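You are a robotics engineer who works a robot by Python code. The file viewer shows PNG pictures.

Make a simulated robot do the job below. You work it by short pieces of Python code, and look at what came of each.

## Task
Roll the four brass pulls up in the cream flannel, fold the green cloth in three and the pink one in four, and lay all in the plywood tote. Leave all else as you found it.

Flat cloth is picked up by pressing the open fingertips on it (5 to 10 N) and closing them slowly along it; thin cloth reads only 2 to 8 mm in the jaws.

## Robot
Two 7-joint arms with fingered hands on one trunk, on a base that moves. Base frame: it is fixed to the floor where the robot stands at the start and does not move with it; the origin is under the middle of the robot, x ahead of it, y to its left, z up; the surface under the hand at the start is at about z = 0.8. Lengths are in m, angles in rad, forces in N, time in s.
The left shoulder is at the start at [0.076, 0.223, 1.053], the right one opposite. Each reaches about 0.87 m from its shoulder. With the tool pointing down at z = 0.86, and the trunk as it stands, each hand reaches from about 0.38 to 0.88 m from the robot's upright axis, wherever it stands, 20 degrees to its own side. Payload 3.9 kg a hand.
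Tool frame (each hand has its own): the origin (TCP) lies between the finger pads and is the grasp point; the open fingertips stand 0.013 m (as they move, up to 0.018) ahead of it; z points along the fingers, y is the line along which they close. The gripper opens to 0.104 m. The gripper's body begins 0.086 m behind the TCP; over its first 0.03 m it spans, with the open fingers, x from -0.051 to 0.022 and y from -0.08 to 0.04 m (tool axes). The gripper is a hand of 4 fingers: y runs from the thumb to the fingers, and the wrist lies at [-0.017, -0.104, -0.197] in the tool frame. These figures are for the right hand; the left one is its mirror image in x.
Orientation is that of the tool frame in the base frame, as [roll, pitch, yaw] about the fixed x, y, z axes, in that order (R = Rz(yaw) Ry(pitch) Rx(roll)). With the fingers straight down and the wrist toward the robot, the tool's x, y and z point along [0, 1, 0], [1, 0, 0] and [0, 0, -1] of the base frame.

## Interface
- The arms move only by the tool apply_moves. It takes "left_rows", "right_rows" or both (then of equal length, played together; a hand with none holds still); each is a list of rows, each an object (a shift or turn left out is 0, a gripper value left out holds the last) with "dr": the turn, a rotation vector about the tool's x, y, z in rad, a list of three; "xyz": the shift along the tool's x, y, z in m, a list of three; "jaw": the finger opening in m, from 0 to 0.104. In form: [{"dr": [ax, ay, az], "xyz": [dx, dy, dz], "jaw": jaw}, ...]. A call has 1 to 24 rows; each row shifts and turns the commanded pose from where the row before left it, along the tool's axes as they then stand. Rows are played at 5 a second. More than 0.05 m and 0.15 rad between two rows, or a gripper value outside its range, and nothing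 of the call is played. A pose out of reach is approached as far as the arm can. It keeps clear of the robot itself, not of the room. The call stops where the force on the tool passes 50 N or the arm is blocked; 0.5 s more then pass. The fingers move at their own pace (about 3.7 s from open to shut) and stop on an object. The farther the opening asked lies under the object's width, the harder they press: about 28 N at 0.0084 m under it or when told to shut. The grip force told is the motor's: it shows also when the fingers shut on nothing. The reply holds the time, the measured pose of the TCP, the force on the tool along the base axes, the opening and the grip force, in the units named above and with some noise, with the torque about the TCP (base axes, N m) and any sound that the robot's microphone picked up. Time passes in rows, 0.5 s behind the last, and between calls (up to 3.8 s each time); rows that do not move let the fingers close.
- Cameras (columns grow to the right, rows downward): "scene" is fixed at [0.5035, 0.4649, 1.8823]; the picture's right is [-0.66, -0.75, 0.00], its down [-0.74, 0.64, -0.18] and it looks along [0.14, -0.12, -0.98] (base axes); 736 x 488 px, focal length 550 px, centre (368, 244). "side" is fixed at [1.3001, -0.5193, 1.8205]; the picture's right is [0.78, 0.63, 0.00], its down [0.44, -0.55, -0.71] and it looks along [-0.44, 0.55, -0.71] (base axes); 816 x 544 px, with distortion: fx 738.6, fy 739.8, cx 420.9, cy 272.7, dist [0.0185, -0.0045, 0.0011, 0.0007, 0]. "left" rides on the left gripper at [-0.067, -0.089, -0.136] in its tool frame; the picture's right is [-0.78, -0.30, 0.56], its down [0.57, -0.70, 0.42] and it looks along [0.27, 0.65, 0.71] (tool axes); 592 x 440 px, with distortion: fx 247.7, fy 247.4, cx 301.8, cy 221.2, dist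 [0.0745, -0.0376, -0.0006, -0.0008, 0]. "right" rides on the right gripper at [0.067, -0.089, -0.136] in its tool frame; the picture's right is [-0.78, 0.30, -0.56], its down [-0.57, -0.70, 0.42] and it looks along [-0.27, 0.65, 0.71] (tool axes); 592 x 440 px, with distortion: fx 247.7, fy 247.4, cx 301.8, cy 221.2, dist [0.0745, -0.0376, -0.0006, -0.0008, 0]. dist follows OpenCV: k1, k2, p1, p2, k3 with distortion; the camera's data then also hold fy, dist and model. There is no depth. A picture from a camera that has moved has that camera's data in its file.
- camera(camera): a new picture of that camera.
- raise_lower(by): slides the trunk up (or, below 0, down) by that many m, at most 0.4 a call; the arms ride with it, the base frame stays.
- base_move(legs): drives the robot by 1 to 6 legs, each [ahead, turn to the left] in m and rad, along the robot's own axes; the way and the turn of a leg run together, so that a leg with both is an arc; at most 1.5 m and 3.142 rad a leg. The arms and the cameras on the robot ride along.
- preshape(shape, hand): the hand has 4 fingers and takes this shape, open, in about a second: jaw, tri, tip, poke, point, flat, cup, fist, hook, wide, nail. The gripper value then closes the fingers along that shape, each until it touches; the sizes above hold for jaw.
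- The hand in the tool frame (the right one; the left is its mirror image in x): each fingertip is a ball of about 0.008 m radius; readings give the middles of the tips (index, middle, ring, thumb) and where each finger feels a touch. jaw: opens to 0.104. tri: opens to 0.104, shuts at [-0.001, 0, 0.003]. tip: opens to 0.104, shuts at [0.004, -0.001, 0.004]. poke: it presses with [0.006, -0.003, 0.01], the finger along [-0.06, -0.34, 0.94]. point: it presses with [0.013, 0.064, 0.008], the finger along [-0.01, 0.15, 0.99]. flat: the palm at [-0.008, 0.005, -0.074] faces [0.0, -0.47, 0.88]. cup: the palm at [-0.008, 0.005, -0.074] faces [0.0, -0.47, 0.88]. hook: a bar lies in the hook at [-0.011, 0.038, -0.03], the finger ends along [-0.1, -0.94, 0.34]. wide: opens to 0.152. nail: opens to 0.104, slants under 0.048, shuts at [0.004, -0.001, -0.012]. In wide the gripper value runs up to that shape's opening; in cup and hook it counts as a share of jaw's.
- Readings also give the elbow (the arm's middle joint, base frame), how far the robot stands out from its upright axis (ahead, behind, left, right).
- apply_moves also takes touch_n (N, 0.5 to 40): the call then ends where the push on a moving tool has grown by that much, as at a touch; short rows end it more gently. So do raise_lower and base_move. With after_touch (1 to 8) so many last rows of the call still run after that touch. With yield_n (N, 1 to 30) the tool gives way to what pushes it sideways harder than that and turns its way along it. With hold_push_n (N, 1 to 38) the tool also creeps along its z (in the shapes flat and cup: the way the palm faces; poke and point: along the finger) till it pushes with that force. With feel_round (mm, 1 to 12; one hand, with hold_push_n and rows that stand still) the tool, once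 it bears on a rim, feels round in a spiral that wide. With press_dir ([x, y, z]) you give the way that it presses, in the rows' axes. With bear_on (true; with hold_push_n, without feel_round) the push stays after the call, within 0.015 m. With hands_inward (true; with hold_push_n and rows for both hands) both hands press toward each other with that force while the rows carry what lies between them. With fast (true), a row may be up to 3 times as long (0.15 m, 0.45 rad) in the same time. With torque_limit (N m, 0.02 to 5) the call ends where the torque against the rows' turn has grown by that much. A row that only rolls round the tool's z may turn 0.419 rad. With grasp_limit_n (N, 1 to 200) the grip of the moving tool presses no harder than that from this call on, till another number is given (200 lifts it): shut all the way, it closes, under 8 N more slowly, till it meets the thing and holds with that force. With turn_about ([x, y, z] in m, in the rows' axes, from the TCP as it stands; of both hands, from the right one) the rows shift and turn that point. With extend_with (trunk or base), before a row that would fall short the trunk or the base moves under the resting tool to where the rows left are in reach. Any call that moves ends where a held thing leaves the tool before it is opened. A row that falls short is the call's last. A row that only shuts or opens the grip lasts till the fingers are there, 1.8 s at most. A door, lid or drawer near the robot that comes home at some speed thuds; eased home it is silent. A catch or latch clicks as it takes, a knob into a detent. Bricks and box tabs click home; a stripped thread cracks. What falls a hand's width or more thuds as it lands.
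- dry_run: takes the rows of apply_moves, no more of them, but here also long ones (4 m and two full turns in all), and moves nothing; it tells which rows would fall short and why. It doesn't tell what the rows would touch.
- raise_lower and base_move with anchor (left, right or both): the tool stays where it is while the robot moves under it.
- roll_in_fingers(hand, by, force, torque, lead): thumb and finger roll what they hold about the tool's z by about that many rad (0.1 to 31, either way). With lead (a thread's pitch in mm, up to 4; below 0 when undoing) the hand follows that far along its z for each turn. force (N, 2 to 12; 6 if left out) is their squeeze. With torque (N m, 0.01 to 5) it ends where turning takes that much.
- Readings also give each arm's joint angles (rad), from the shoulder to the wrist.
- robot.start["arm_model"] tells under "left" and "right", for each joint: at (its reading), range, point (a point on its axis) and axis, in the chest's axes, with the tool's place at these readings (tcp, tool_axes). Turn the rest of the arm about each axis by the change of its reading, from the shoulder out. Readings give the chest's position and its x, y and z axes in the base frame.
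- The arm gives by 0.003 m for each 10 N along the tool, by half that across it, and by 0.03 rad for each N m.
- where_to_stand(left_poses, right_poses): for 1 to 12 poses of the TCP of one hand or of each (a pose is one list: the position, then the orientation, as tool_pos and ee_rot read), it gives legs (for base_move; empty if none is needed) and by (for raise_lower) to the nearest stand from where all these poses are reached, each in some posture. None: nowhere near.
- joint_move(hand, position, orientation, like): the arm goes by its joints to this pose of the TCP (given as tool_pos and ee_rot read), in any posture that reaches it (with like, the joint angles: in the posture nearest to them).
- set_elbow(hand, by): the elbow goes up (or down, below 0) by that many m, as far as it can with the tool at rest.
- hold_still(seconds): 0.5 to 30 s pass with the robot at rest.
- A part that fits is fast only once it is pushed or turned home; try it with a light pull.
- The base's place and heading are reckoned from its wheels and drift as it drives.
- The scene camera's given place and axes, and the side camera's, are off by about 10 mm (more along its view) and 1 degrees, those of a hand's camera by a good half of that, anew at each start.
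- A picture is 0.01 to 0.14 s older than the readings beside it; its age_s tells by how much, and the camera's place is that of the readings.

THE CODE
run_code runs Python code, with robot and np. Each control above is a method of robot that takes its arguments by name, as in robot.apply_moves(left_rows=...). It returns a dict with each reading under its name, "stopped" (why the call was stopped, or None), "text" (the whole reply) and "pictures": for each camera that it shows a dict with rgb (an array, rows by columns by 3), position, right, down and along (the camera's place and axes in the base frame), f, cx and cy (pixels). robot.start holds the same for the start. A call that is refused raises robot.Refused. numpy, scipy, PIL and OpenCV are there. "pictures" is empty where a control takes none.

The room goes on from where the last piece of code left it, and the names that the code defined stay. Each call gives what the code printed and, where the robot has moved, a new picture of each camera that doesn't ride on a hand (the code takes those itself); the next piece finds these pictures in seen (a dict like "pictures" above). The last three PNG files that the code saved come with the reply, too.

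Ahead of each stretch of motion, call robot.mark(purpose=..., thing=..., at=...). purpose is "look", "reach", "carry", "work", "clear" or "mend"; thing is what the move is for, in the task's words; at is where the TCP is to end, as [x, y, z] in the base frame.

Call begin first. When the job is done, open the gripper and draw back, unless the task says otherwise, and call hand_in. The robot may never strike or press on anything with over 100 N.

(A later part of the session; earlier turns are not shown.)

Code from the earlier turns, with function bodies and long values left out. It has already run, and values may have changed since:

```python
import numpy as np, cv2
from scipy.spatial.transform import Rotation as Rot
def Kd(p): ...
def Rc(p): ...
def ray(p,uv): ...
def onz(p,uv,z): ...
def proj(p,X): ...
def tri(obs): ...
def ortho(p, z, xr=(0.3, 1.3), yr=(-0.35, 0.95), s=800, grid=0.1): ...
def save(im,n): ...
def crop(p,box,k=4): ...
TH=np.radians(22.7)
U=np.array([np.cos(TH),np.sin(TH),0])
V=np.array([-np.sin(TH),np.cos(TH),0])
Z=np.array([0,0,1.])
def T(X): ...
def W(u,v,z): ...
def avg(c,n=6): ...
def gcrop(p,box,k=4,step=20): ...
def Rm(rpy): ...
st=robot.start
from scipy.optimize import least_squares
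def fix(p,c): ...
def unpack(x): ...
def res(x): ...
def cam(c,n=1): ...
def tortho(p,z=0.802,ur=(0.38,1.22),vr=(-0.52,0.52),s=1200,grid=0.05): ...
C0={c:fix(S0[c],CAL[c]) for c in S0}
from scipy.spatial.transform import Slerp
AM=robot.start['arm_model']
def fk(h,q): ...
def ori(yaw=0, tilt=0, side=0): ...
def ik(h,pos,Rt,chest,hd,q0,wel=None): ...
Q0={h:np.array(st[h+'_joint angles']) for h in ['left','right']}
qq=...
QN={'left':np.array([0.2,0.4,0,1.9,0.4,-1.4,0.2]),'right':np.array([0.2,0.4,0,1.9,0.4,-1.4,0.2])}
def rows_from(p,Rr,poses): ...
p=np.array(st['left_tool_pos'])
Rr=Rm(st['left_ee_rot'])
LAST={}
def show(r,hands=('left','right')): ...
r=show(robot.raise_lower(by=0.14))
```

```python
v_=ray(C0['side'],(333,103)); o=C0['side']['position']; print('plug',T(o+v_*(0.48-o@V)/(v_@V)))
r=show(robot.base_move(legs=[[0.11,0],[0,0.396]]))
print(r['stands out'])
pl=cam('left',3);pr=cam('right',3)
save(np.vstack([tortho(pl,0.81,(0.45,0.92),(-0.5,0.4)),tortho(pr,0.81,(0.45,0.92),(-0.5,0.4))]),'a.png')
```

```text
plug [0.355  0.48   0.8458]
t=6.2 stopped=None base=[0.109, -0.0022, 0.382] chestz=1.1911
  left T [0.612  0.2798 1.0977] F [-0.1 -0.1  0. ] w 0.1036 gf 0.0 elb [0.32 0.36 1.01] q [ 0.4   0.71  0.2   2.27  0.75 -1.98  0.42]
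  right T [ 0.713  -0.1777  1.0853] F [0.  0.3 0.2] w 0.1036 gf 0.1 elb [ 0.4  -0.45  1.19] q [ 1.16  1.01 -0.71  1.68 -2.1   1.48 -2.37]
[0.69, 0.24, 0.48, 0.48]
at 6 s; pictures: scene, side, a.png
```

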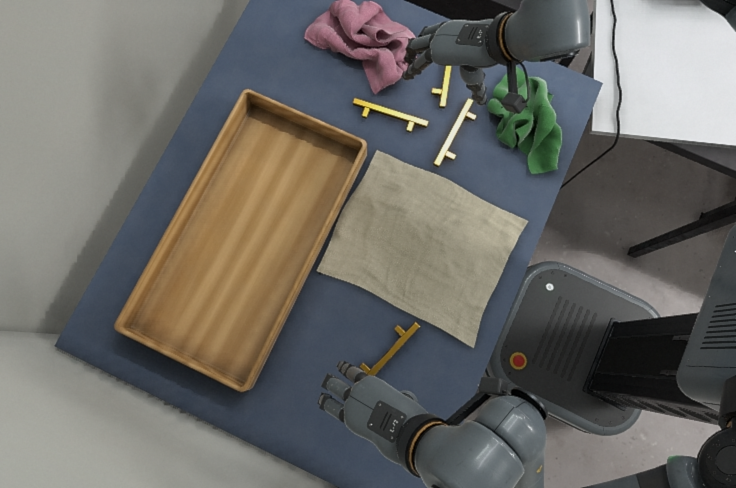

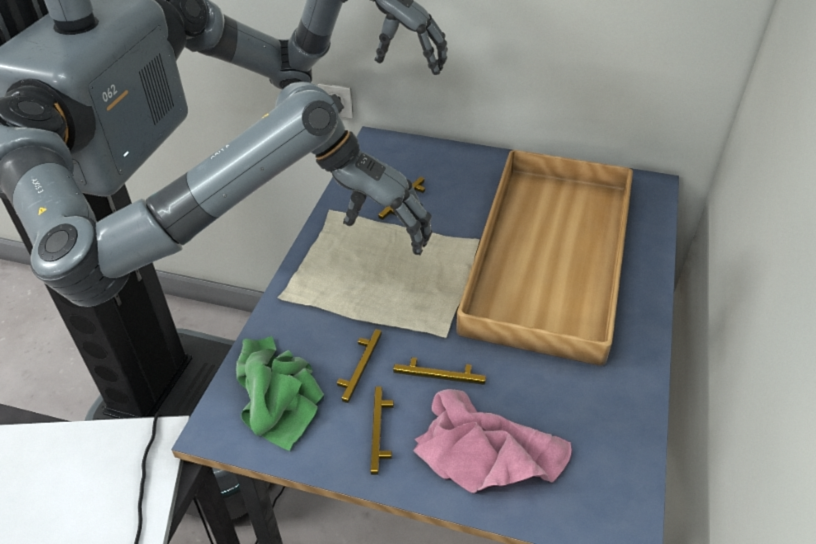

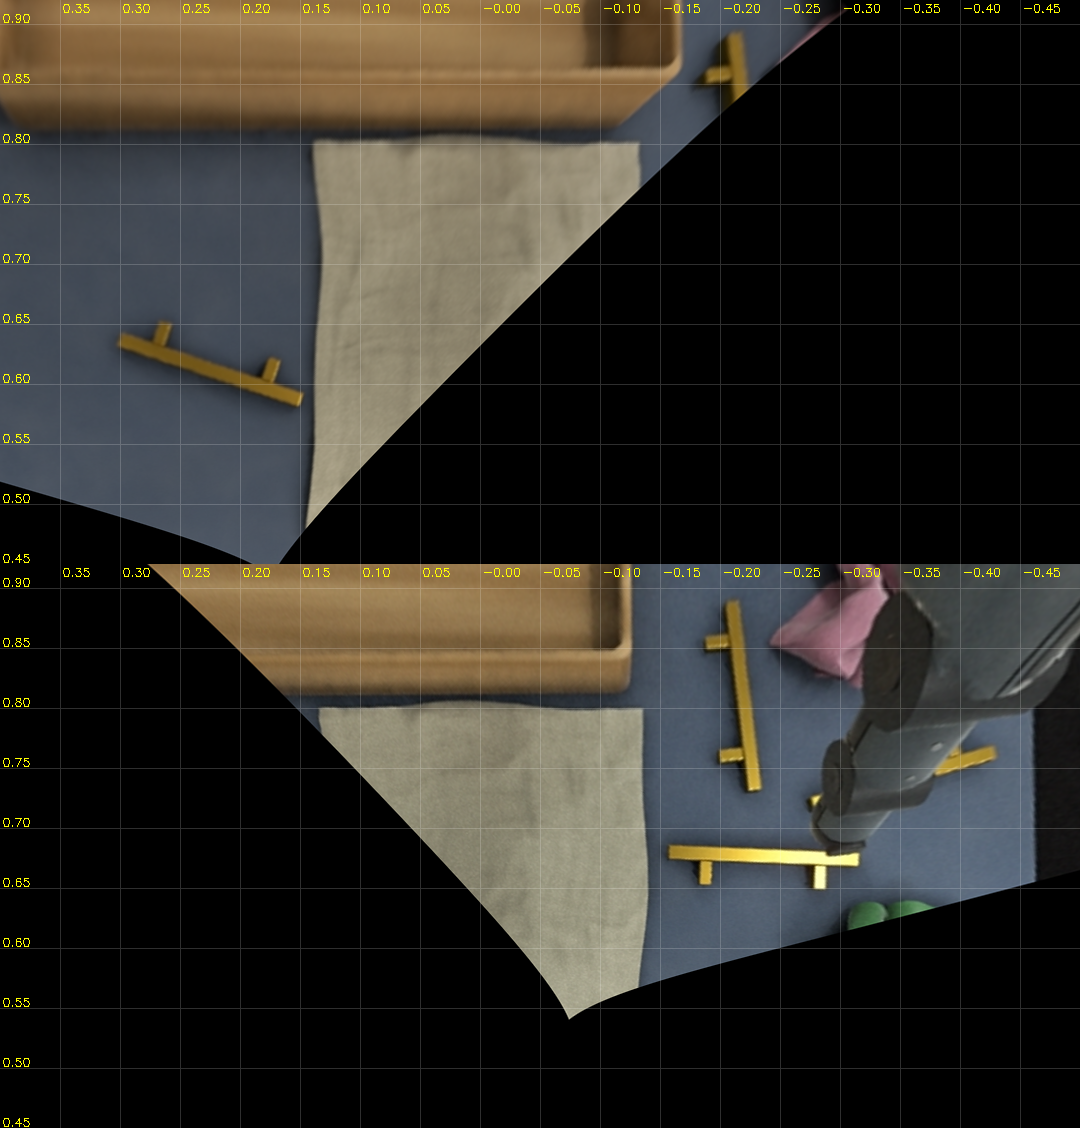

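```python
def rpy(Rr): return Rot.from_matrix(Rr).as_euler('xyz').tolist()
def pose(h): return np.array(LAST[h+'_tool_pos']),Rm(LAST[h+'_ee_rot'])
def chest(): return np.array(LAST['chest position']),LAST['robot x, y, heading'][2]
tg=W(0.677,-0.236,0.98)
q,e,pts=ik('right',tg,ori(-2),*chest(),QN['right'],0.38); print(q,e,T(pts[3]))
robot.mark(purpose='reach',thing='brass pull',at=W(0.677,-0.236,0.812).tolist())
try:
    r=show(robot.joint_move(hand='right',position=tg.tolist(),orientation=rpy(ori(-2)),like=q.tolist()))
except robot.Refused as ex: print('refused',ex)
```

```text
[ 0.477   0.6634 -0.4152  2.093   0.4449 -1.6406  0.764 ] 1.6661632143730134e-07 [ 0.3255 -0.4236  0.9994]
t=10.8 stopped=None base=[0.109, -0.0022, 0.382] chestz=1.1909
  left T [0.6118 0.2798 1.0982] F [ 0.2 -0.1 -0.2] w 0.1036 gf 0.1 elb [0.32 0.36 1.01] q [ 0.4   0.71  0.2   2.27  0.76 -1.98  0.42]
  right T [ 0.6768 -0.2352  0.9795] F [-0.1  0.1  0.2] w 0.104 gf 0.1 elb [ 0.33 -0.43  1.01] q [ 0.49  0.7  -0.44  2.1   0.47 -1.62  0.79]
at 11 s; pictures: scene, side
```

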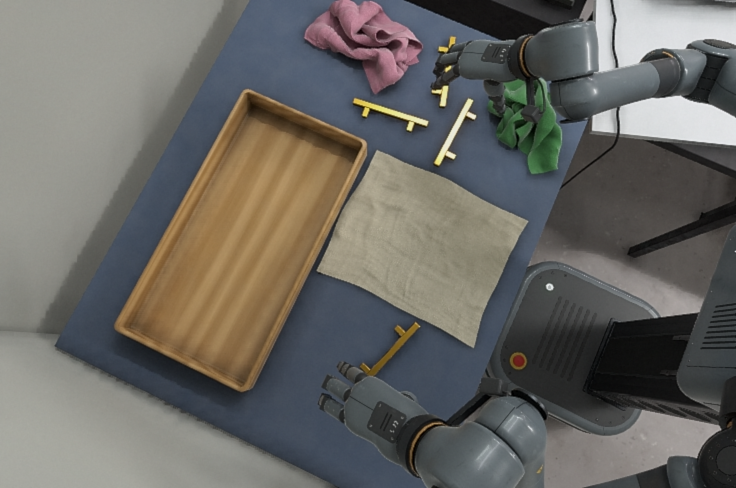

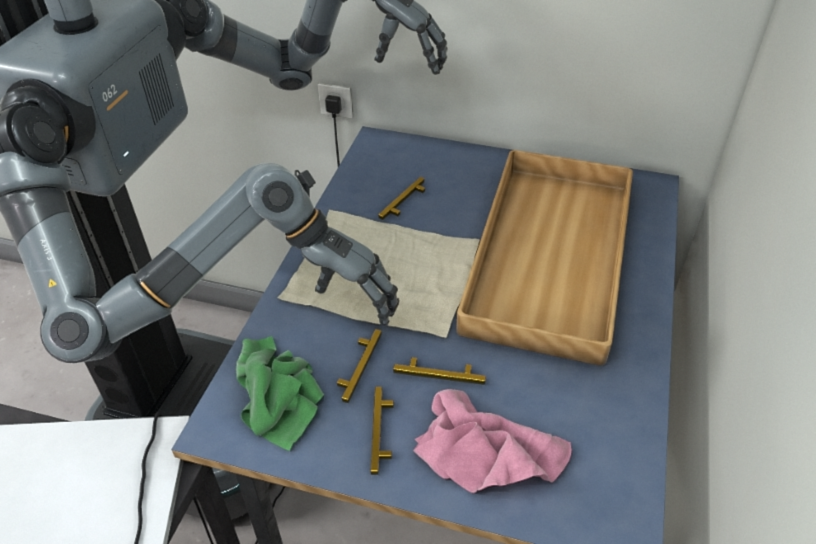

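```python
from scipy.interpolate import PchipInterpolator
def wp(u,v,z,yaw=0,tilt=0,side=0,jaw=None): return (W(u,v,z),ori(yaw,tilt,side),jaw)
CMD={}
def plan(paths,step=0.035,astep=0.12,ease=0.5,hold=0,start=None,nmin=1):
    hs=list(paths); n=len(paths[hs[0]])
    full={h:[((start or {}).get(h) or pose(h))+(None,)]+list(paths[h]) for h in hs}
    steps=step if np.ndim(step) else [step]*n
    s=[0]
    for i in range(n):
        d=max(max(np.linalg.norm(full[h][i+1][0]-full[h][i][0])/steps[i],np.linalg.norm(Rot.from_matrix(full[h][i][1].T@full[h][i+1][1]).as_rotvec())/astep) for h in hs)
        s.append(s[-1]+max(d,0.3))
    s=np.array(s); N=max(int(np.ceil(s[-1]*(1+0.3*ease))),nmin)
    while True:
        t=np.arange(1,N+1)/N; t=(1-ease)*t+ease*(3*t*t-2*t**3); ss=np.clip(t*s[-1],0,s[-1])
        out={};ok=True;PS={}
        for h in hs:
            Pp=np.array([w[0] for w in full[h]]); Pt=np.c_[Pp@U,Pp@V,Pp[:,2]]
            pp=PchipInterpolator(s,Pt)(ss)@np.array([U,V,Z])
            Rs=Slerp(s,Rot.from_matrix([w[1] for w in full[h]]))(ss).as_matrix()
            seg=np.clip(np.searchsorted(s,ss-1e-9),1,n)
            js=[];jl=None
            for k in seg:
                for kk in range(1,k+1):
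                    if full[h][kk][2] is not None: jl=full[h][kk][2]
                js.append(jl)
            ps=list(zip(pp,Rs,js)); ps+=[ps[-1]]*hold; PS[h]=ps
            out[h]=rows_from(full[h][0][0],full[h][0][1],ps)
            if max(np.linalg.norm(r['xyz']) for r in out[h])>0.049 or max(np.linalg.norm(r['dr']) for r in out[h])>0.148: ok=False
        if ok: return out,PS
        N+=1
def go(left=None,right=None,step=0.035,astep=0.12,ease=0.5,hold=0,dry=False,quiet=False,start=None,nmin=1,**kw):
    paths={h:(p if isinstance(p,list) else [p]) for h,p in (('left',left),('right',right)) if p is not None}
    rows,PS=plan(paths,step,astep,ease,hold,start,nmin); N=len(next(iter(rows.values())))
    if dry:
        if N>24:
            idx=np.unique(np.linspace(0,N-1,24).round().astype(int)); rows={h:rows_from(*pose(h),[PS[h][i] for i in idx]) for h in rows}
        r=robot.dry_run(**{h+'_rows':rows[h] for h in rows}); print('DRY',N,'rows:',r['text']); return r
    nc=int(np.ceil(N/24)); per=int(np.ceil(N/nc))
    for i in range(0,N,per):
        r=robot.apply_moves(**{h+'_rows':rows[h][i:i+per] for h in rows},**kw)
        if r['stopped']: break
    for h in paths: CMD[h]=paths[h][-1][:2]
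    if quiet and not r['stopped']: LAST.update({k:v for k,v in r.items() if k not in('pictures','text')})
    else: show(r,tuple(paths))
    return r
def still(n,jaw,hands,**kw):
    js=jaw if isinstance(jaw,dict) else {h:jaw for h in hands}
    return show(robot.apply_moves(**{h+'_rows':[({'jaw':float(js[h])} if js[h] is not None else {'xyz':[0,0,0]}) for i in range(n)] for h in hands},**kw),hands)
def mark(purpose,thing,u,v,z): robot.mark(purpose=purpose,thing=thing,at=W(u,v,z).round(4).tolist())
mark('reach','brass pulls',0.612,0.225,0.812)
r=robot.preshape(shape='tri',hand='left'); r=robot.preshape(shape='tri',hand='right'); show(r); print(r['left_fingertips'],r['right_fingertips'])
r=go(left=wp(0.612,0.225,0.865,-18.3,jaw=0.036),right=wp(0.677,-0.236,0.865,-2,jaw=0.036),step=0.025)
print(r['left_fingertips'],r['right_fingertips'])
pl=cam('left',3);pr=cam('right',3)
save(np.hstack([crop(pl,(0,0,592,440),1.5),crop(pr,(0,0,592,440),1.5)]),'b.png')
save(np.hstack([tortho(pl,0.81,(0.5,0.75),(0.1,0.35),2400,0.02),tortho(pr,0.81,(0.55,0.8),(-0.36,-0.11),2400,0.02)]),'a.png')
```

```text
t=12.6 stopped=None base=[0.109, -0.0022, 0.382] chestz=1.1909
  left T [0.6117 0.2797 1.0982] F [-0.1 -0.1 -0.1] w 0.1036 gf 0.0 elb [0.32 0.36 1.01] q [ 0.4   0.71  0.2   2.27  0.76 -1.98  0.42]
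  right T [ 0.6769 -0.2353  0.9796] F [0.1 0.3 0.1] w 0.104 gf 0.1 elb [ 0.33 -0.43  1.01] q [ 0.49  0.7  -0.44  2.1   0.47 -1.62  0.79]
[[-0.0109, 0.0585, 0.0039], [0.0117, 0.06, 0.0036], [0.0299, -0.0073, -0.0539], [0.0003, -0.0601, 0.0004]] [[0.0123, 0.0594, 0.003], [-0.011, 0.0602, 0.0036], [-0.0299, -0.0065, -0.0479], [0.0002, -0.0604, 0.0006]]
t=16.1 stopped=None base=[0.109, -0.0022, 0.382] chestz=1.1913
  left T [0.6115 0.2246 0.8652] F [ 0.1 -0.1  0.2] w 0.0366 gf 0.0 elb [0.19 0.36 0.96] q [-0.04  0.66 -0.13  2.18  0.6  -1.29  0.17]
  right T [ 0.677  -0.2364  0.8654] F [ 0.2 -0.1 -0.3] w 0.0344 gf 0.0 elb [ 0.28 -0.43  0.98] q [ 0.33  0.67 -0.56  1.97  0.3  -1.35  0.82]
   > left joints allow a turn about the tool's z of : [3.665, -1.92]
   > right joints allow a turn about the tool's z of : [1.571, -3.84]
[[-0.0088, 0.0257, 0.0046], [0.0113, 0.0252, 0.0036], [0.0299, -0.0073, -0.0539], [0.0002, -0.0265, 0.0014]] [[0.0082, 0.025, 0.0037], [-0.0103, 0.0255, 0.0041], [-0.0293, -0.0071, -0.0542], [-0.0002, -0.0273, 0.003]]
at 16 s; pictures: scene, side, b.png, a.png
```

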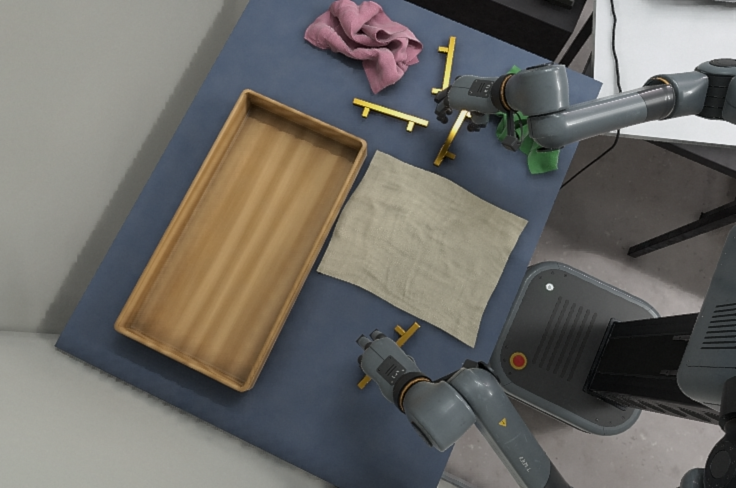

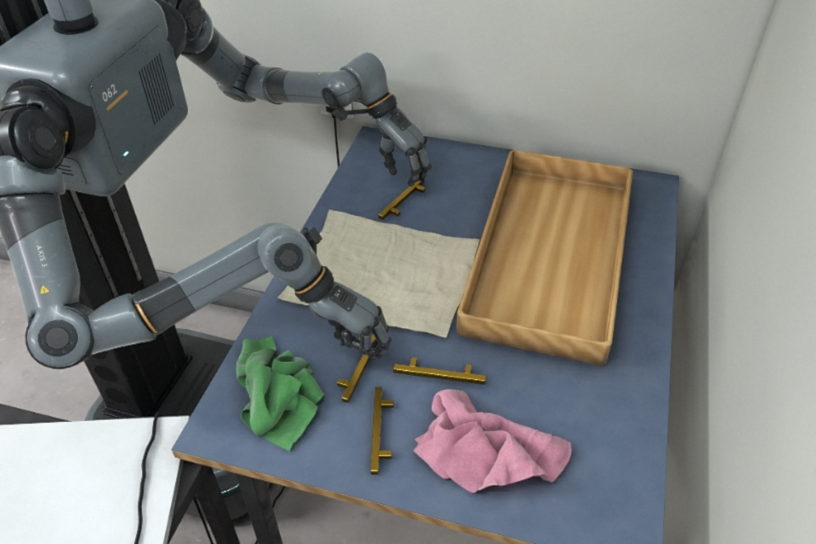

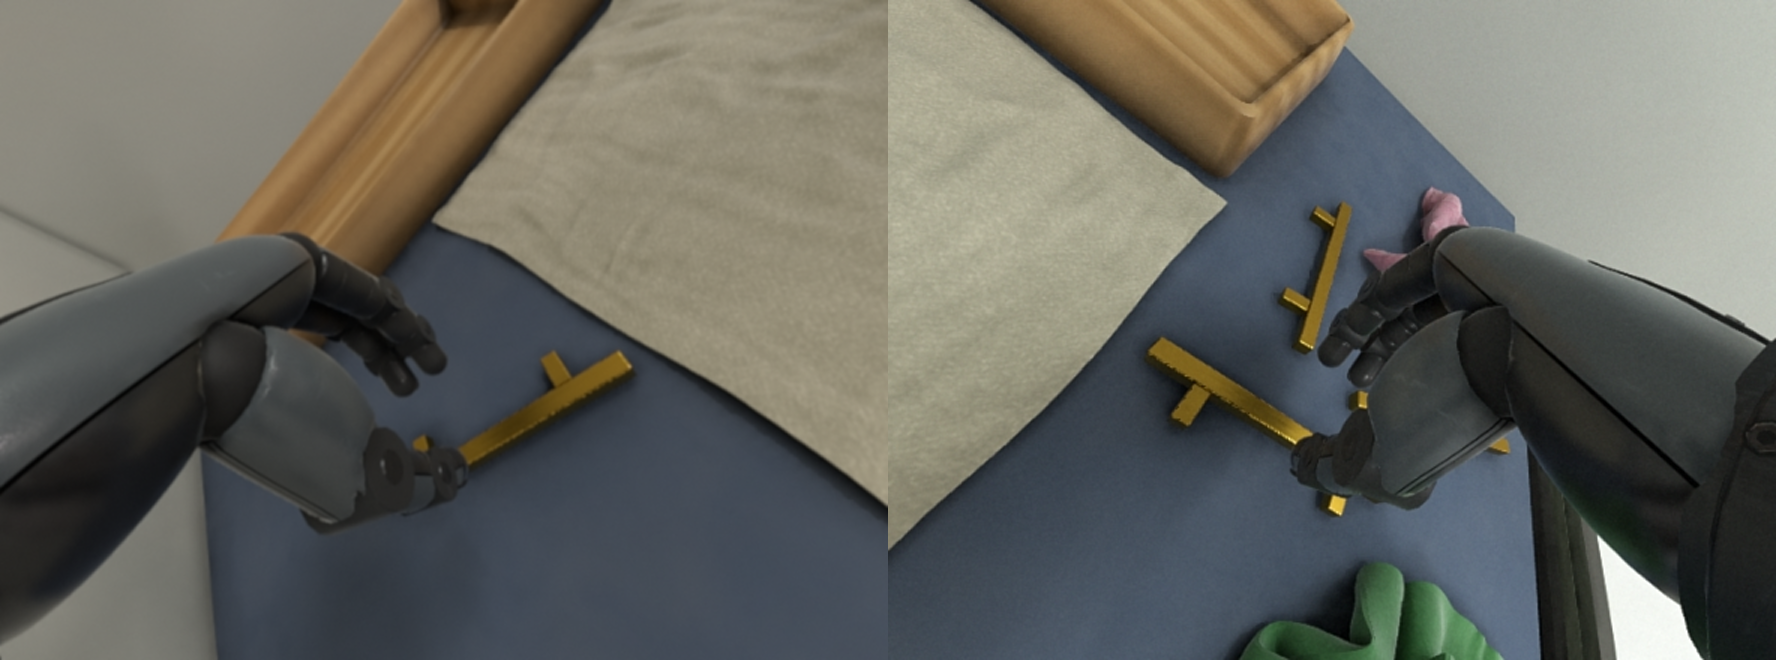

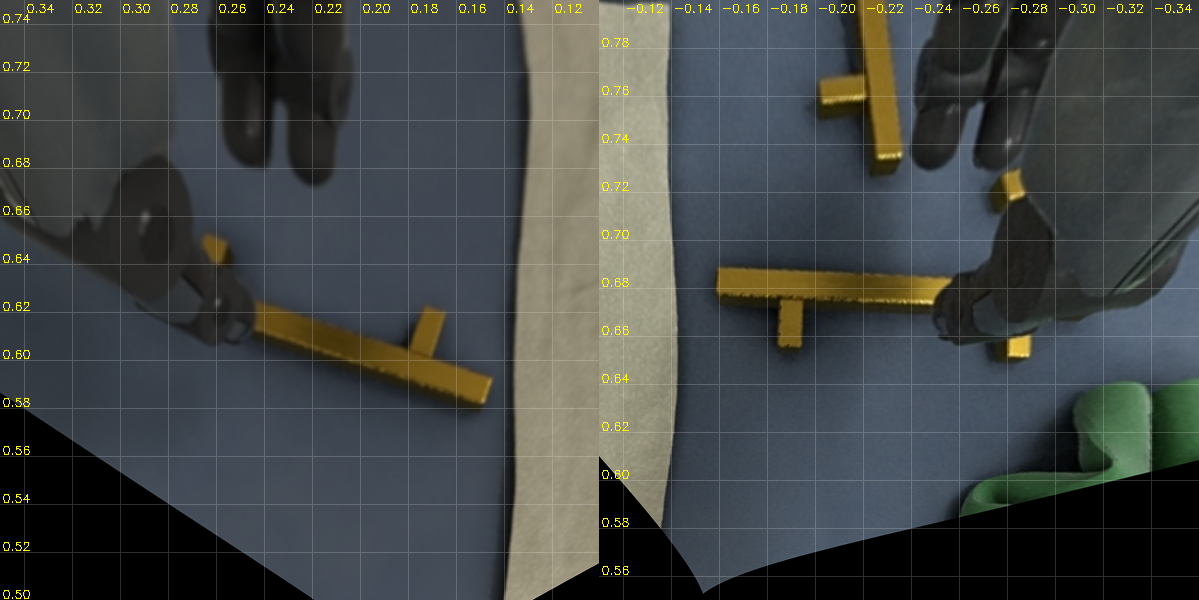

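```python
print(LAST['time'])
mark('reach','brass pulls',0.6125,0.2225,0.812)
r=go(left=wp(0.6125,0.2225,0.820,-18.3),right=wp(0.680,-0.238,0.820,-2),step=0.015)
r=go(left=wp(0.6125,0.2225,0.806,-18.3),right=wp(0.680,-0.238,0.806,-2),step=0.003,ease=0,touch_n=2.5)
print(r['text'])
```

```text
16.1
t=17.5 stopped=None base=[0.109, -0.0022, 0.382] chestz=1.1913
  left T [0.6135 0.2222 0.8195] F [0.  0.1 0.1] w 0.0366 gf 0.1 elb [0.18 0.35 0.95] q [-0.08  0.63 -0.19  2.09  0.53 -1.17  0.14]
  right T [ 0.6799 -0.2382  0.8196] F [-0.   0.4 -0.1] w 0.0344 gf 0.1 elb [ 0.27 -0.42  0.97] q [ 0.29  0.65 -0.61  1.87  0.24 -1.24  0.82]
   > left joints allow a turn about the tool's z of : [3.665, -2.094]
   > right joints allow a turn about the tool's z of : [1.745, -3.84]
t=18.7 stopped=stopped in row 4 (right hand): the force on the tool changed by as much as was asked; the commanded pose now lies on the row's line, as far along as the tool got base=[0.109, -0.0022, 0.382] chestz=1.1916
  left T [0.6125 0.2222 0.8151] F [-0.1  0.  -0.1] w 0.0366 gf 0.0 elb [0.18 0.34 0.95] q [-0.09  0.63 -0.2   2.09  0.52 -1.16  0.14]
  right T [ 0.6802 -0.238   0.8152] F [0.7 0.3 0.4] w 0.037 gf 0.0 elb [ 0.28 -0.42  0.97] q [ 0.3   0.65 -0.62  1.86  0.24 -1.22  0.84]
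   > left joints allow a turn about the tool's z of : [3.665, -2.094]
   > right joints allow a turn about the tool's z of : [1.92, -3.84]
   > stopped in row 4 (right hand) : the force on the tool changed by as much as was asked; the commanded pose now lies on the row's line, as far along as the tool got
time: 18.7
left_tool_pos: [0.4793, 0.4413, 0.8151]
left_ee_rot: [3.14, -0.002, 1.649]
left_wrist_force: [-0.1, 0.0, -0.1]
left_wrist_torque: [-0.01, 0.0, 0.0]
left_grip_width: 0.0366
left_finger_force: 0.0
left_shape: tri
left_fingertips: [[-0.0088, 0.0257, 0.0046], [0.0113, 0.0252, 0.0036], [0.0299, -0.0073, -0.0539], [0.0002, -0.0265, 0.0014]]
left_joint angles: [-0.086, 0.627, -0.199, 2.086, 0.524, -1.159, 0.136]
left_elbow: [0.0339, 0.3879, 0.9529]
right_tool_pos: [0.7194, 0.0429, 0.8152]
right_ee_rot: [3.138, 0.005, 1.934]
right_wrist_force: [0.5, 0.5, 0.4]
right_wrist_torque: [-0.08, 0.08, -0.01]
right_grip_width: 0.037
right_finger_force: 0.0
right_shape: tri
right_fingertips: [[0.0082, 0.025, 0.0037], [-0.0103, 0.0255, 0.0041], [-0.0293, -0.0071, -0.0542], [0.0002, -0.0264, 0.0018]]
right_joint angles: [0.297, 0.654, -0.621, 1.864, 0.237, -1.222, 0.836]
right_elbow: [0.4182, -0.2858, 0.971]
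left joints allow a turn about the tool's z of: [3.665, -2.094]
right joints allow a turn about the tool's z of: [1.92, -3.84]
trunk travel left (down, up): [-0.644, 0.296]
robot x, y, heading: [0.109, -0.0022, 0.382]
stands out: [0.64, 0.24, 0.46, 0.46]
chest position: [0.1098, -0.0006, 1.1916]
chest axes: [[0.9284, 0.3716, 0.0], [-0.3716, 0.9284, 0.0], [0.0, 0.0, 1.0]]
stopped in row 4 (right hand): the force on the tool changed by as much as was asked; the commanded pose now lies on the row's line, as far along as the tool got
at 19 s; pictures: scene, side
```

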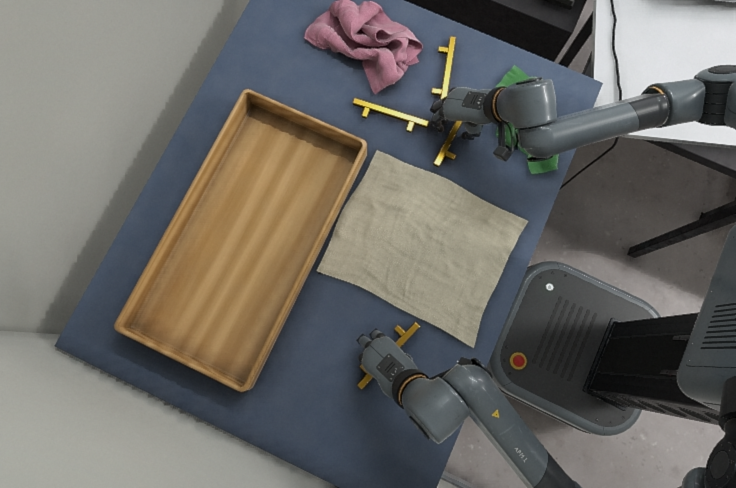

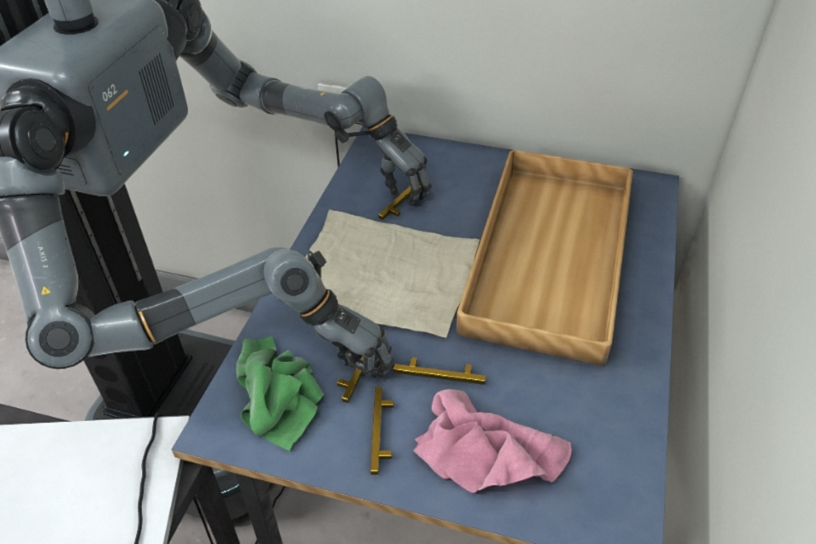

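```python
r=go(left=wp(0.6125,0.2225,0.804,-18.3),step=0.003,ease=0,touch_n=2.5)
print(r['left_fingertips'])
r=still(3,0.0,('left','right'),grasp_limit_n=18)
print(r['text'])
pl=cam('left',2);pr=cam('right',2)
save(np.hstack([crop(pl,(150,120,480,400),2.5),crop(pr,(112,120,442,400),2.5)]),'b.png')
```

```text
t=20.0 stopped=stopped in row 4 (left hand): the force on the tool changed by as much as was asked; the commanded pose now lies on the row's line, as far along as the tool got base=[0.109, -0.0022, 0.382] chestz=1.1917
  left T [0.6138 0.2216 0.8117] F [-0.3 -0.1  1.8] w 0.0352 gf 0.1 elb [0.18 0.34 0.95] q [-0.09  0.63 -0.2   2.08  0.54 -1.14  0.12]
   > left_touch : [None, None, None, [-0.0041, -0.0318, 0.0134]]
   > right_touch : [None, None, None, [0.004, -0.0306, 0.0131]]
   > left joints allow a turn about the tool's z of : [3.665, -2.094]
   > stopped in row 4 (left hand) : the force on the tool changed by as much as was asked; the commanded pose now lies on the row's line, as far along as the tool got
[[-0.0088, 0.0257, 0.0046], [0.0113, 0.0252, 0.0036], [0.0299, -0.0073, -0.0539], [0.0001, -0.0271, 0.003]]
t=23.1 stopped=None base=[0.109, -0.0022, 0.382] chestz=1.1917
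  left T [0.6131 0.2224 0.8112] F [-0.2 -0.9  2.4] w 0.0056 gf 18.0 elb [0.18 0.34 0.95] q [-0.09  0.63 -0.2   2.08  0.54 -1.14  0.12]
  right T [ 0.6801 -0.2381  0.8157] F [0.6 0.1 1.4] w 0.0044 gf 18.0 elb [ 0.28 -0.42  0.97] q [ 0.3   0.65 -0.62  1.86  0.23 -1.23  0.84]
   > left_mean force : [-0.25, -0.19, 1.57]
   > left_touch : [[-0.0086, 0.0048, 0.0037], [0.0111, 0.0025, 0.004], None, [0.0007, -0.0088, 0.0029]]
   > right_mean force : [0.6, 0.16, 1.0]
   > right_touch : [[0.0088, 0.0036, 0.0046], [-0.0114, 0.0044, 0.0029], None, [0.0001, -0.008, 0.0032]]
   > left joints allow a turn about the tool's z of : [3.665, -2.094]
   > right joints allow a turn about the tool's z of : [1.92, -3.84]
time: 23.1
left_tool_pos: [0.4798, 0.4418, 0.8112]
left_ee_rot: [3.133, 0.003, 1.64]
left_wrist_force: [0.2, -0.9, 2.4]
left_mean force: [-0.25, -0.19, 1.57]
left_wrist_torque: [-0.02, 0.0, -0.01]
left_grip_width: 0.0056
left_finger_force: 18.0
left_shape: tri
left_fingertips: [[-0.0085, 0.009, 0.0042], [0.0109, 0.0086, 0.004], [0.0306, -0.0046, -0.0641], [-0.0006, -0.0142, 0.0028]]
left_touch: [[-0.0086, 0.0048, 0.0037], [0.0111, 0.0025, 0.004], -, [0.0007, -0.0088, 0.0029]]
left_joint angles: [-0.089, 0.627, -0.197, 2.075, 0.538, -1.138, 0.119]
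left_elbow: [0.0329, 0.3871, 0.953]
right_tool_pos: [0.7193, 0.0428, 0.8157]
right_ee_rot: [3.138, 0.002, 1.923]
right_wrist_force: [0.5, 0.3, 1.4]
right_mean force: [0.6, 0.16, 1.0]
right_wrist_torque: [0.07, 0.05, 0.0]
right_grip_width: 0.0044
right_finger_force: 18.0
right_shape: tri
right_fingertips: [[0.0076, 0.0078, 0.0052], [-0.0113, 0.0087, 0.0027], [-0.0294, -0.0048, -0.0628], [-0.0004, -0.0138, 0.0019]]
right_touch: [[0.0088, 0.0036, 0.0046], [-0.0114, 0.0044, 0.0029], -, [0.0001, -0.008, 0.0032]]
right_joint angles: [0.297, 0.651, -0.621, 1.864, 0.23, -1.225, 0.845]
right_elbow: [0.4181, -0.2848, 0.9701]
left joints allow a turn about the tool's z of: [3.665, -2.094]
right joints allow a turn about the tool's z of: [1.92, -3.84]
trunk travel left (down, up): [-0.644, 0.296]
robot x, y, heading: [0.109, -0.0022, 0.382]
stands out: [0.63, 0.24, 0.46, 0.46]
chest position: [0.1096, -0.0008, 1.1917]
chest axes: [[0.9284, 0.3716, 0.0002], [-0.3716, 0.9284, 0.0001], [-0.0002, -0.0002, 1.0]]
at 23 s; pictures: scene, side, b.png
```

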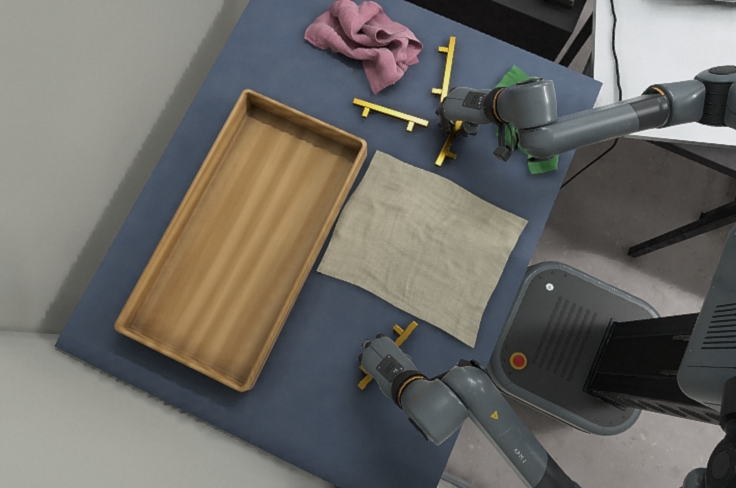

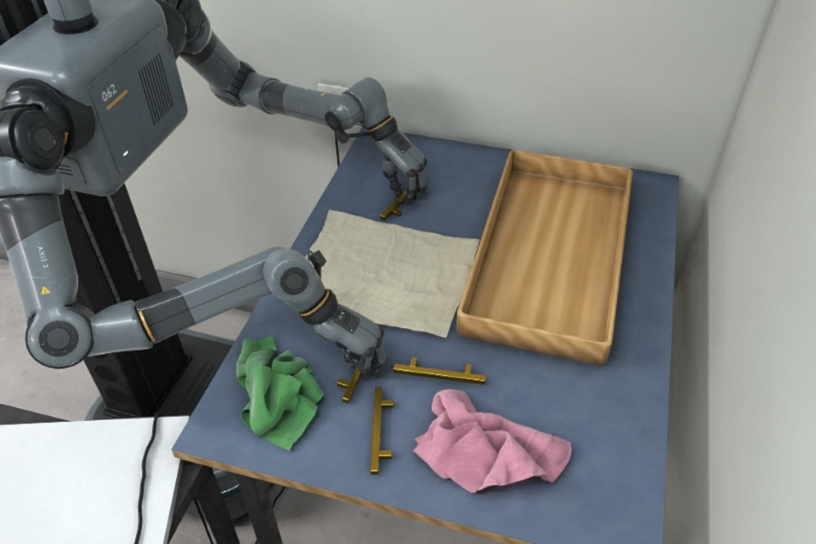

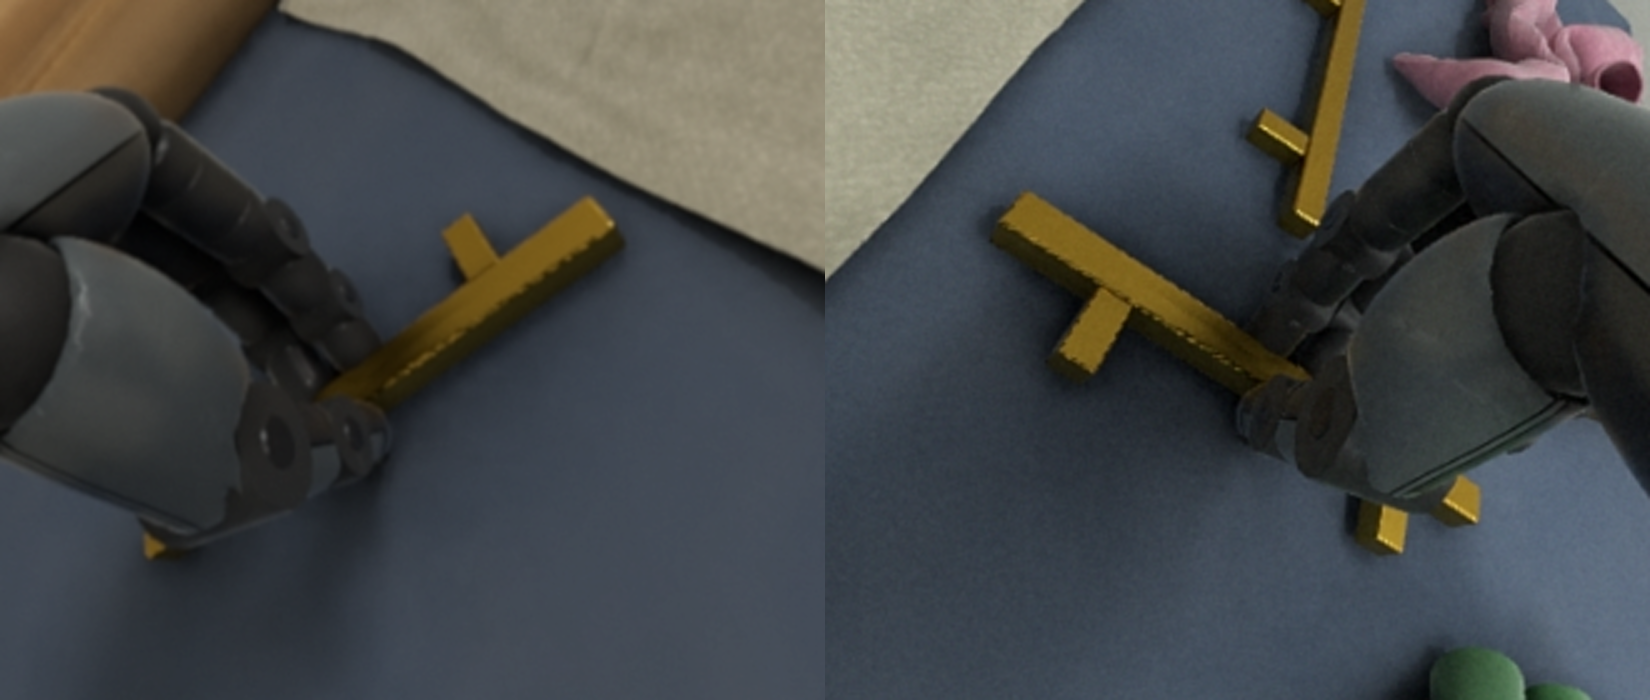

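```python
mark('carry','brass pull',0.585,0.010,0.814)
r=go(left=[wp(0.613,0.2224,0.84,-18.3),wp(0.595,0.10,0.865,-7),wp(0.5855,0.010,0.835,0)],
     right=[wp(0.680,-0.238,0.842,-2),wp(0.665,-0.22,0.865,-1),wp(0.65,-0.205,0.868,0)],step=[0.012,0.03,0.02])
pl=cam('left',2);pr=cam('right',2)
zl=LAST['left_tool_pos'][2]+0.0018-0.0012; zr=LAST['right_tool_pos'][2]-0.0016-0.0032
save(np.hstack([tortho(pl,zl,(0.48,0.68),(-0.15,0.12),2800,0.02),tortho(pr,zr,(0.55,0.75),(-0.32,-0.09),2800,0.02)]),'a.png')
```

```text
t=26.4 stopped=None base=[0.109, -0.0022, 0.382] chestz=1.1917
  left T [0.586  0.0091 0.8333] F [-0.1 -0.2 -1. ] w 0.0048 gf 18.4 elb [0.23 0.23 0.91] q [ 0.11  0.27 -0.74  2.04 -0.19 -1.5   0.82]
  right T [ 0.6506 -0.2047  0.8671] F [ 0.4 -0.1 -0.6] w 0.0044 gf 17.7 elb [ 0.28 -0.42  0.97] q [ 0.3   0.65 -0.62  2.05  0.25 -1.39  0.85]
   > left_touch : [[-0.0076, 0.0043, 0.004], [0.011, 0.0042, 0.0042], None, [0.0015, -0.0077, 0.0028]]
   > right_touch : [[0.0065, 0.0032, 0.0038], [-0.0104, 0.0043, 0.0033], None, [-0.0004, -0.0088, 0.0029]]
   > left joints allow a turn about the tool's z of : [4.014, -0.873]
   > right joints allow a turn about the tool's z of : [1.047, -4.014]
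Traceback (most recent call last):
  File "code16", line 7, in <module>
    save(np.hstack([tortho(pl,zl,(0.48,0.68),(-0.15,0.12),2800,0.02),tortho(pr,zr,(0.55,0.75),(-0.32,-0.09),2800,0.02)]),'a.png')
         ~~~~~~~~~^^^^^^^^^^^^^^^^^^^^^^^^^^^^^^^^^^^^^^^^^^^^^^^^^^^^^^^^^^^^^^^^^^^^^^^^^^^^^^^^^^^^^^^^^^^^^^^^^^^^^^
ValueError: all the input array dimensions except for the concatenation axis must match exactly, but along dimension 0, the array at index 0 has size 560 and the array at index 1 has size 559
at 26 s; pictures: scene, side
```

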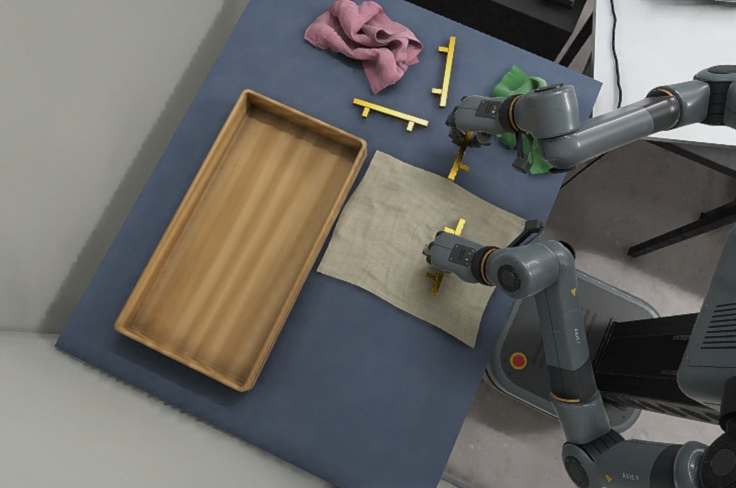

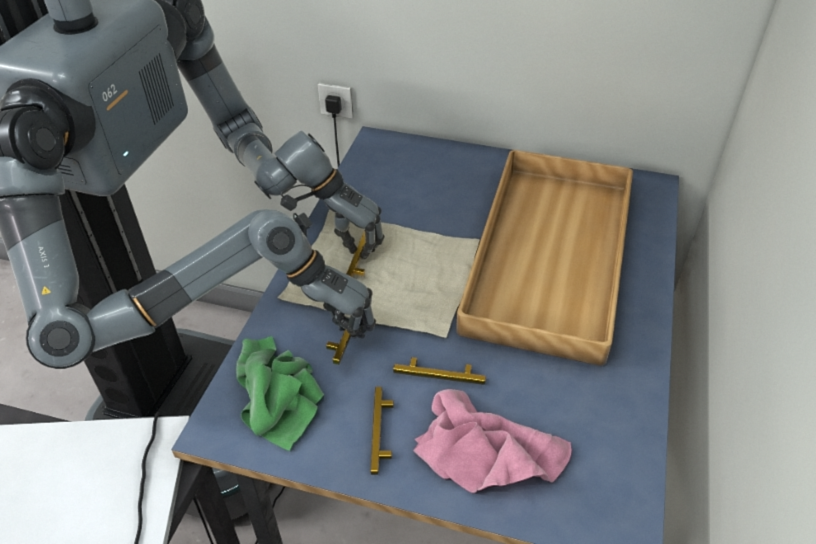

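```python
def hs(*ims):
    H=max(i.shape[0] for i in ims); return np.hstack([np.pad(i,((0,H-i.shape[0]),(0,6),(0,0))) for i in ims])
def vs(*ims):
    H=max(i.shape[1] for i in ims); return np.vstack([np.pad(i,((0,6),(0,H-i.shape[1]),(0,0))) for i in ims])
save(hs(tortho(pl,zl,(0.48,0.68),(-0.15,0.12),2800,0.02),tortho(pr,zr,(0.55,0.75),(-0.32,-0.09),2800,0.02)),'a.png')
ps=cam('scene',2); pd=cam('side',2)
save(hs(tortho(ps,zl-0.002,(0.48,0.75),(-0.32,0.14),1800,0.02),tortho(pd,zr,(0.48,0.75),(-0.32,0.14),1800,0.02)),'b.png')
```

```text
at 26 s; pictures: a.png, b.png
```

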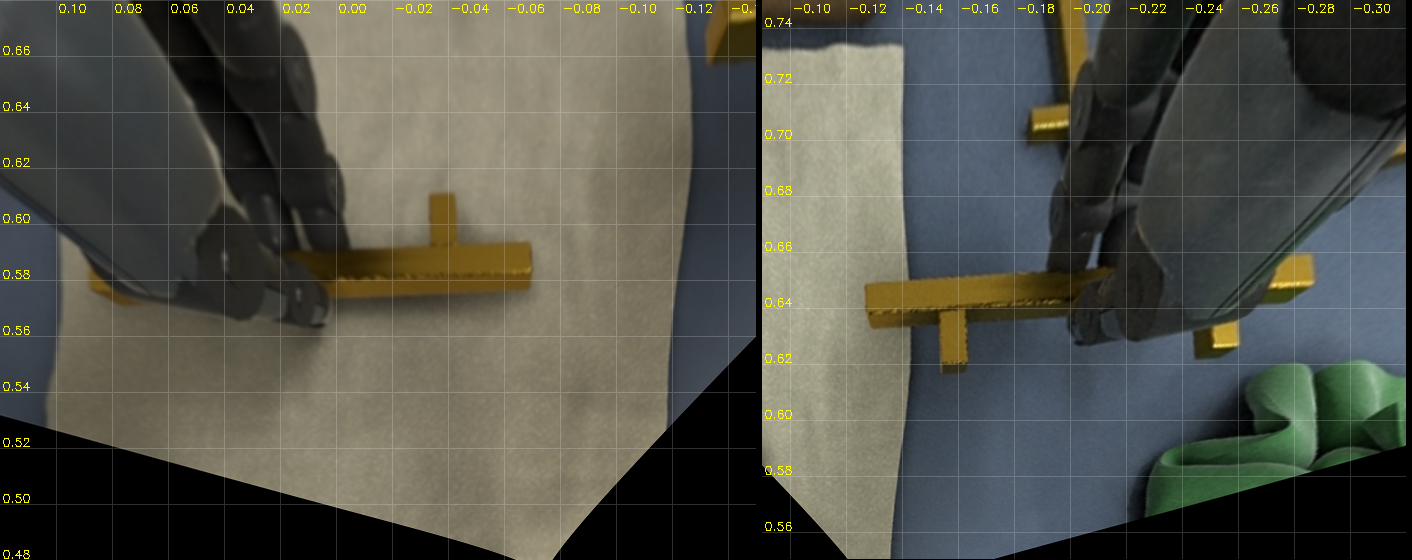

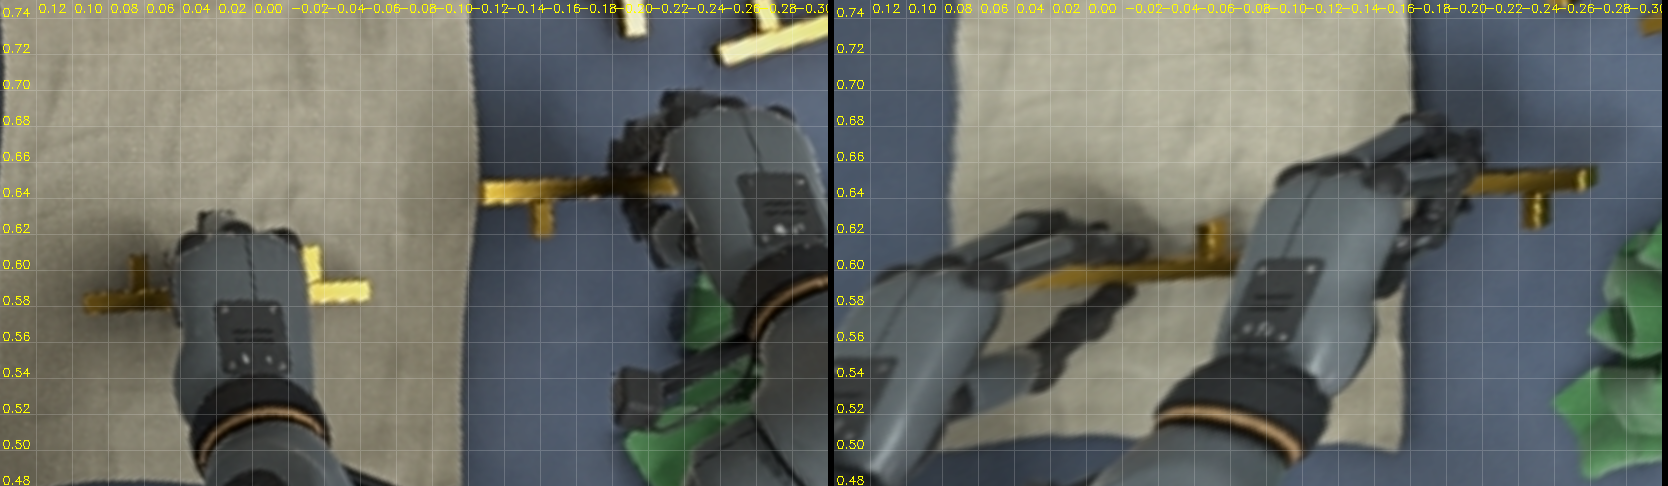

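```python
mark('carry','brass pull',0.584,0.010,0.8135)
r=go(left=wp(0.584,0.010,0.819,-2.3),step=0.008)
r=go(left=wp(0.584,0.010,0.808,-2.3),step=0.003,ease=0,touch_n=2.5)
mark('clear','brass pull',0.53,0.19,0.88)
r=still(2,0.024,('left',))
r=go(left=[wp(0.584,0.010,0.845,-2.3),wp(0.56,0.10,0.875,0),wp(0.53,0.19,0.88,0)],step=[0.015,0.035,0.035])
mark('carry','brass pull',0.619,-0.007,0.817)
r=go(right=[wp(0.635,-0.10,0.866,-2),wp(0.622,-0.006,0.845,-3.7)],step=0.03)
pr=cam('right',2);pl=cam('left',2);ps=cam('scene',2)
zr=LAST['right_tool_pos'][2]-0.0016-0.0032
save(vs(hs(tortho(pr,0.812,(0.52,0.68),(-0.12,0.15),2800,0.02),tortho(pr,zr,(0.52,0.68),(-0.12,0.15),2800,0.02)),hs(tortho(pl,0.812,(0.52,0.68),(-0.12,0.15),2800,0.02),tortho(ps,0.812,(0.52,0.68),(-0.12,0.15),2800,0.02))),'a.png')
```

```text
t=27.3 stopped=None base=[0.109, -0.0022, 0.382] chestz=1.1917
  left T [0.5838 0.0104 0.8196] F [-0.1 -0.1 -0.8] w 0.0052 gf 18.3 elb [0.22 0.24 0.91] q [ 0.09  0.29 -0.74  2.03 -0.19 -1.44  0.8 ]
   > left_touch : [[-0.0077, 0.0036, 0.0047], [0.0115, 0.0033, 0.0038], None, [0.0015, -0.0077, 0.0035]]
   > right_touch : [[0.0071, 0.0028, 0.003], [-0.0115, 0.0041, 0.0027], None, [-0.0002, -0.0078, 0.0026]]
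   > left joints allow a turn about the tool's z of : [4.014, -0.873]
t=28.7 stopped=stopped in row 4 (left hand): the force on the tool changed by as much as was asked; the commanded pose now lies on the row's line, as far along as the tool got base=[0.109, -0.0022, 0.382] chestz=1.1917
  left T [0.5842 0.0106 0.8133] F [0.3 0.1 0.1] w 0.0044 gf 17.7 elb [0.22 0.24 0.91] q [ 0.08  0.29 -0.74  2.02 -0.19 -1.42  0.8 ]
   > left_touch : [[-0.0079, 0.0041, 0.0035], [0.0109, 0.0031, 0.0048], None, [0.0007, -0.0091, 0.0026]]
   > right_touch : [[0.0071, 0.0029, 0.0036], [-0.0108, 0.0046, 0.003], None, [-0.0001, -0.009, 0.0032]]
   > left joints allow a turn about the tool's z of : [4.014, -0.873]
   > stopped in row 4 (left hand) : the force on the tool changed by as much as was asked; the commanded pose now lies on the row's line, as far along as the tool got
t=30.5 stopped=None base=[0.109, -0.0022, 0.382] chestz=1.1917
  left T [0.5844 0.0105 0.8133] F [0.  0.  0.1] w 0.0226 gf 0.1 elb [0.22 0.24 0.91] q [ 0.08  0.29 -0.74  2.02 -0.19 -1.42  0.8 ]
   > left_mean force : [0.03, -0.04, 0.21]
   > right_mean force : [0.28, 0.24, -0.6]
   > right_touch : [[0.0072, 0.0033, 0.0036], [-0.011, 0.0044, 0.0024], None, [0.0001, -0.0092, 0.0029]]
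   > left joints allow a turn about the tool's z of : [4.014, -0.873]
t=32.8 stopped=None base=[0.109, -0.0022, 0.382] chestz=1.1917
  left T [0.5292 0.1895 0.8796] F [0. 0. 0.] w 0.0226 gf 0.0 elb [0.12 0.32 0.94] q [-0.27  0.53 -0.27  2.47  0.13 -1.43  0.52]
   > right_touch : [[0.0075, 0.0029, 0.0038], [-0.0115, 0.0038, 0.0041], None, [0.0001, -0.0091, 0.0025]]
   > left joints allow a turn about the tool's z of : [4.363, -1.396]
t=34.9 stopped=None base=[0.109, -0.0022, 0.382] chestz=1.1918
  right T [ 0.6218 -0.0051  0.8456] F [ 0.6  0.3 -1.2] w 0.0033 gf 18.1 elb [ 0.33 -0.3   0.95] q [ 0.51  0.22 -0.98  1.78 -0.05 -1.58  1.17]
   > right_touch : [[0.0073, 0.0029, 0.0037], [-0.0111, 0.0049, 0.0041], None, [0.0002, -0.0093, 0.0032]]
   > right joints allow a turn about the tool's z of : [0.873, -4.189]
at 35 s; pictures: scene, side, a.png
```

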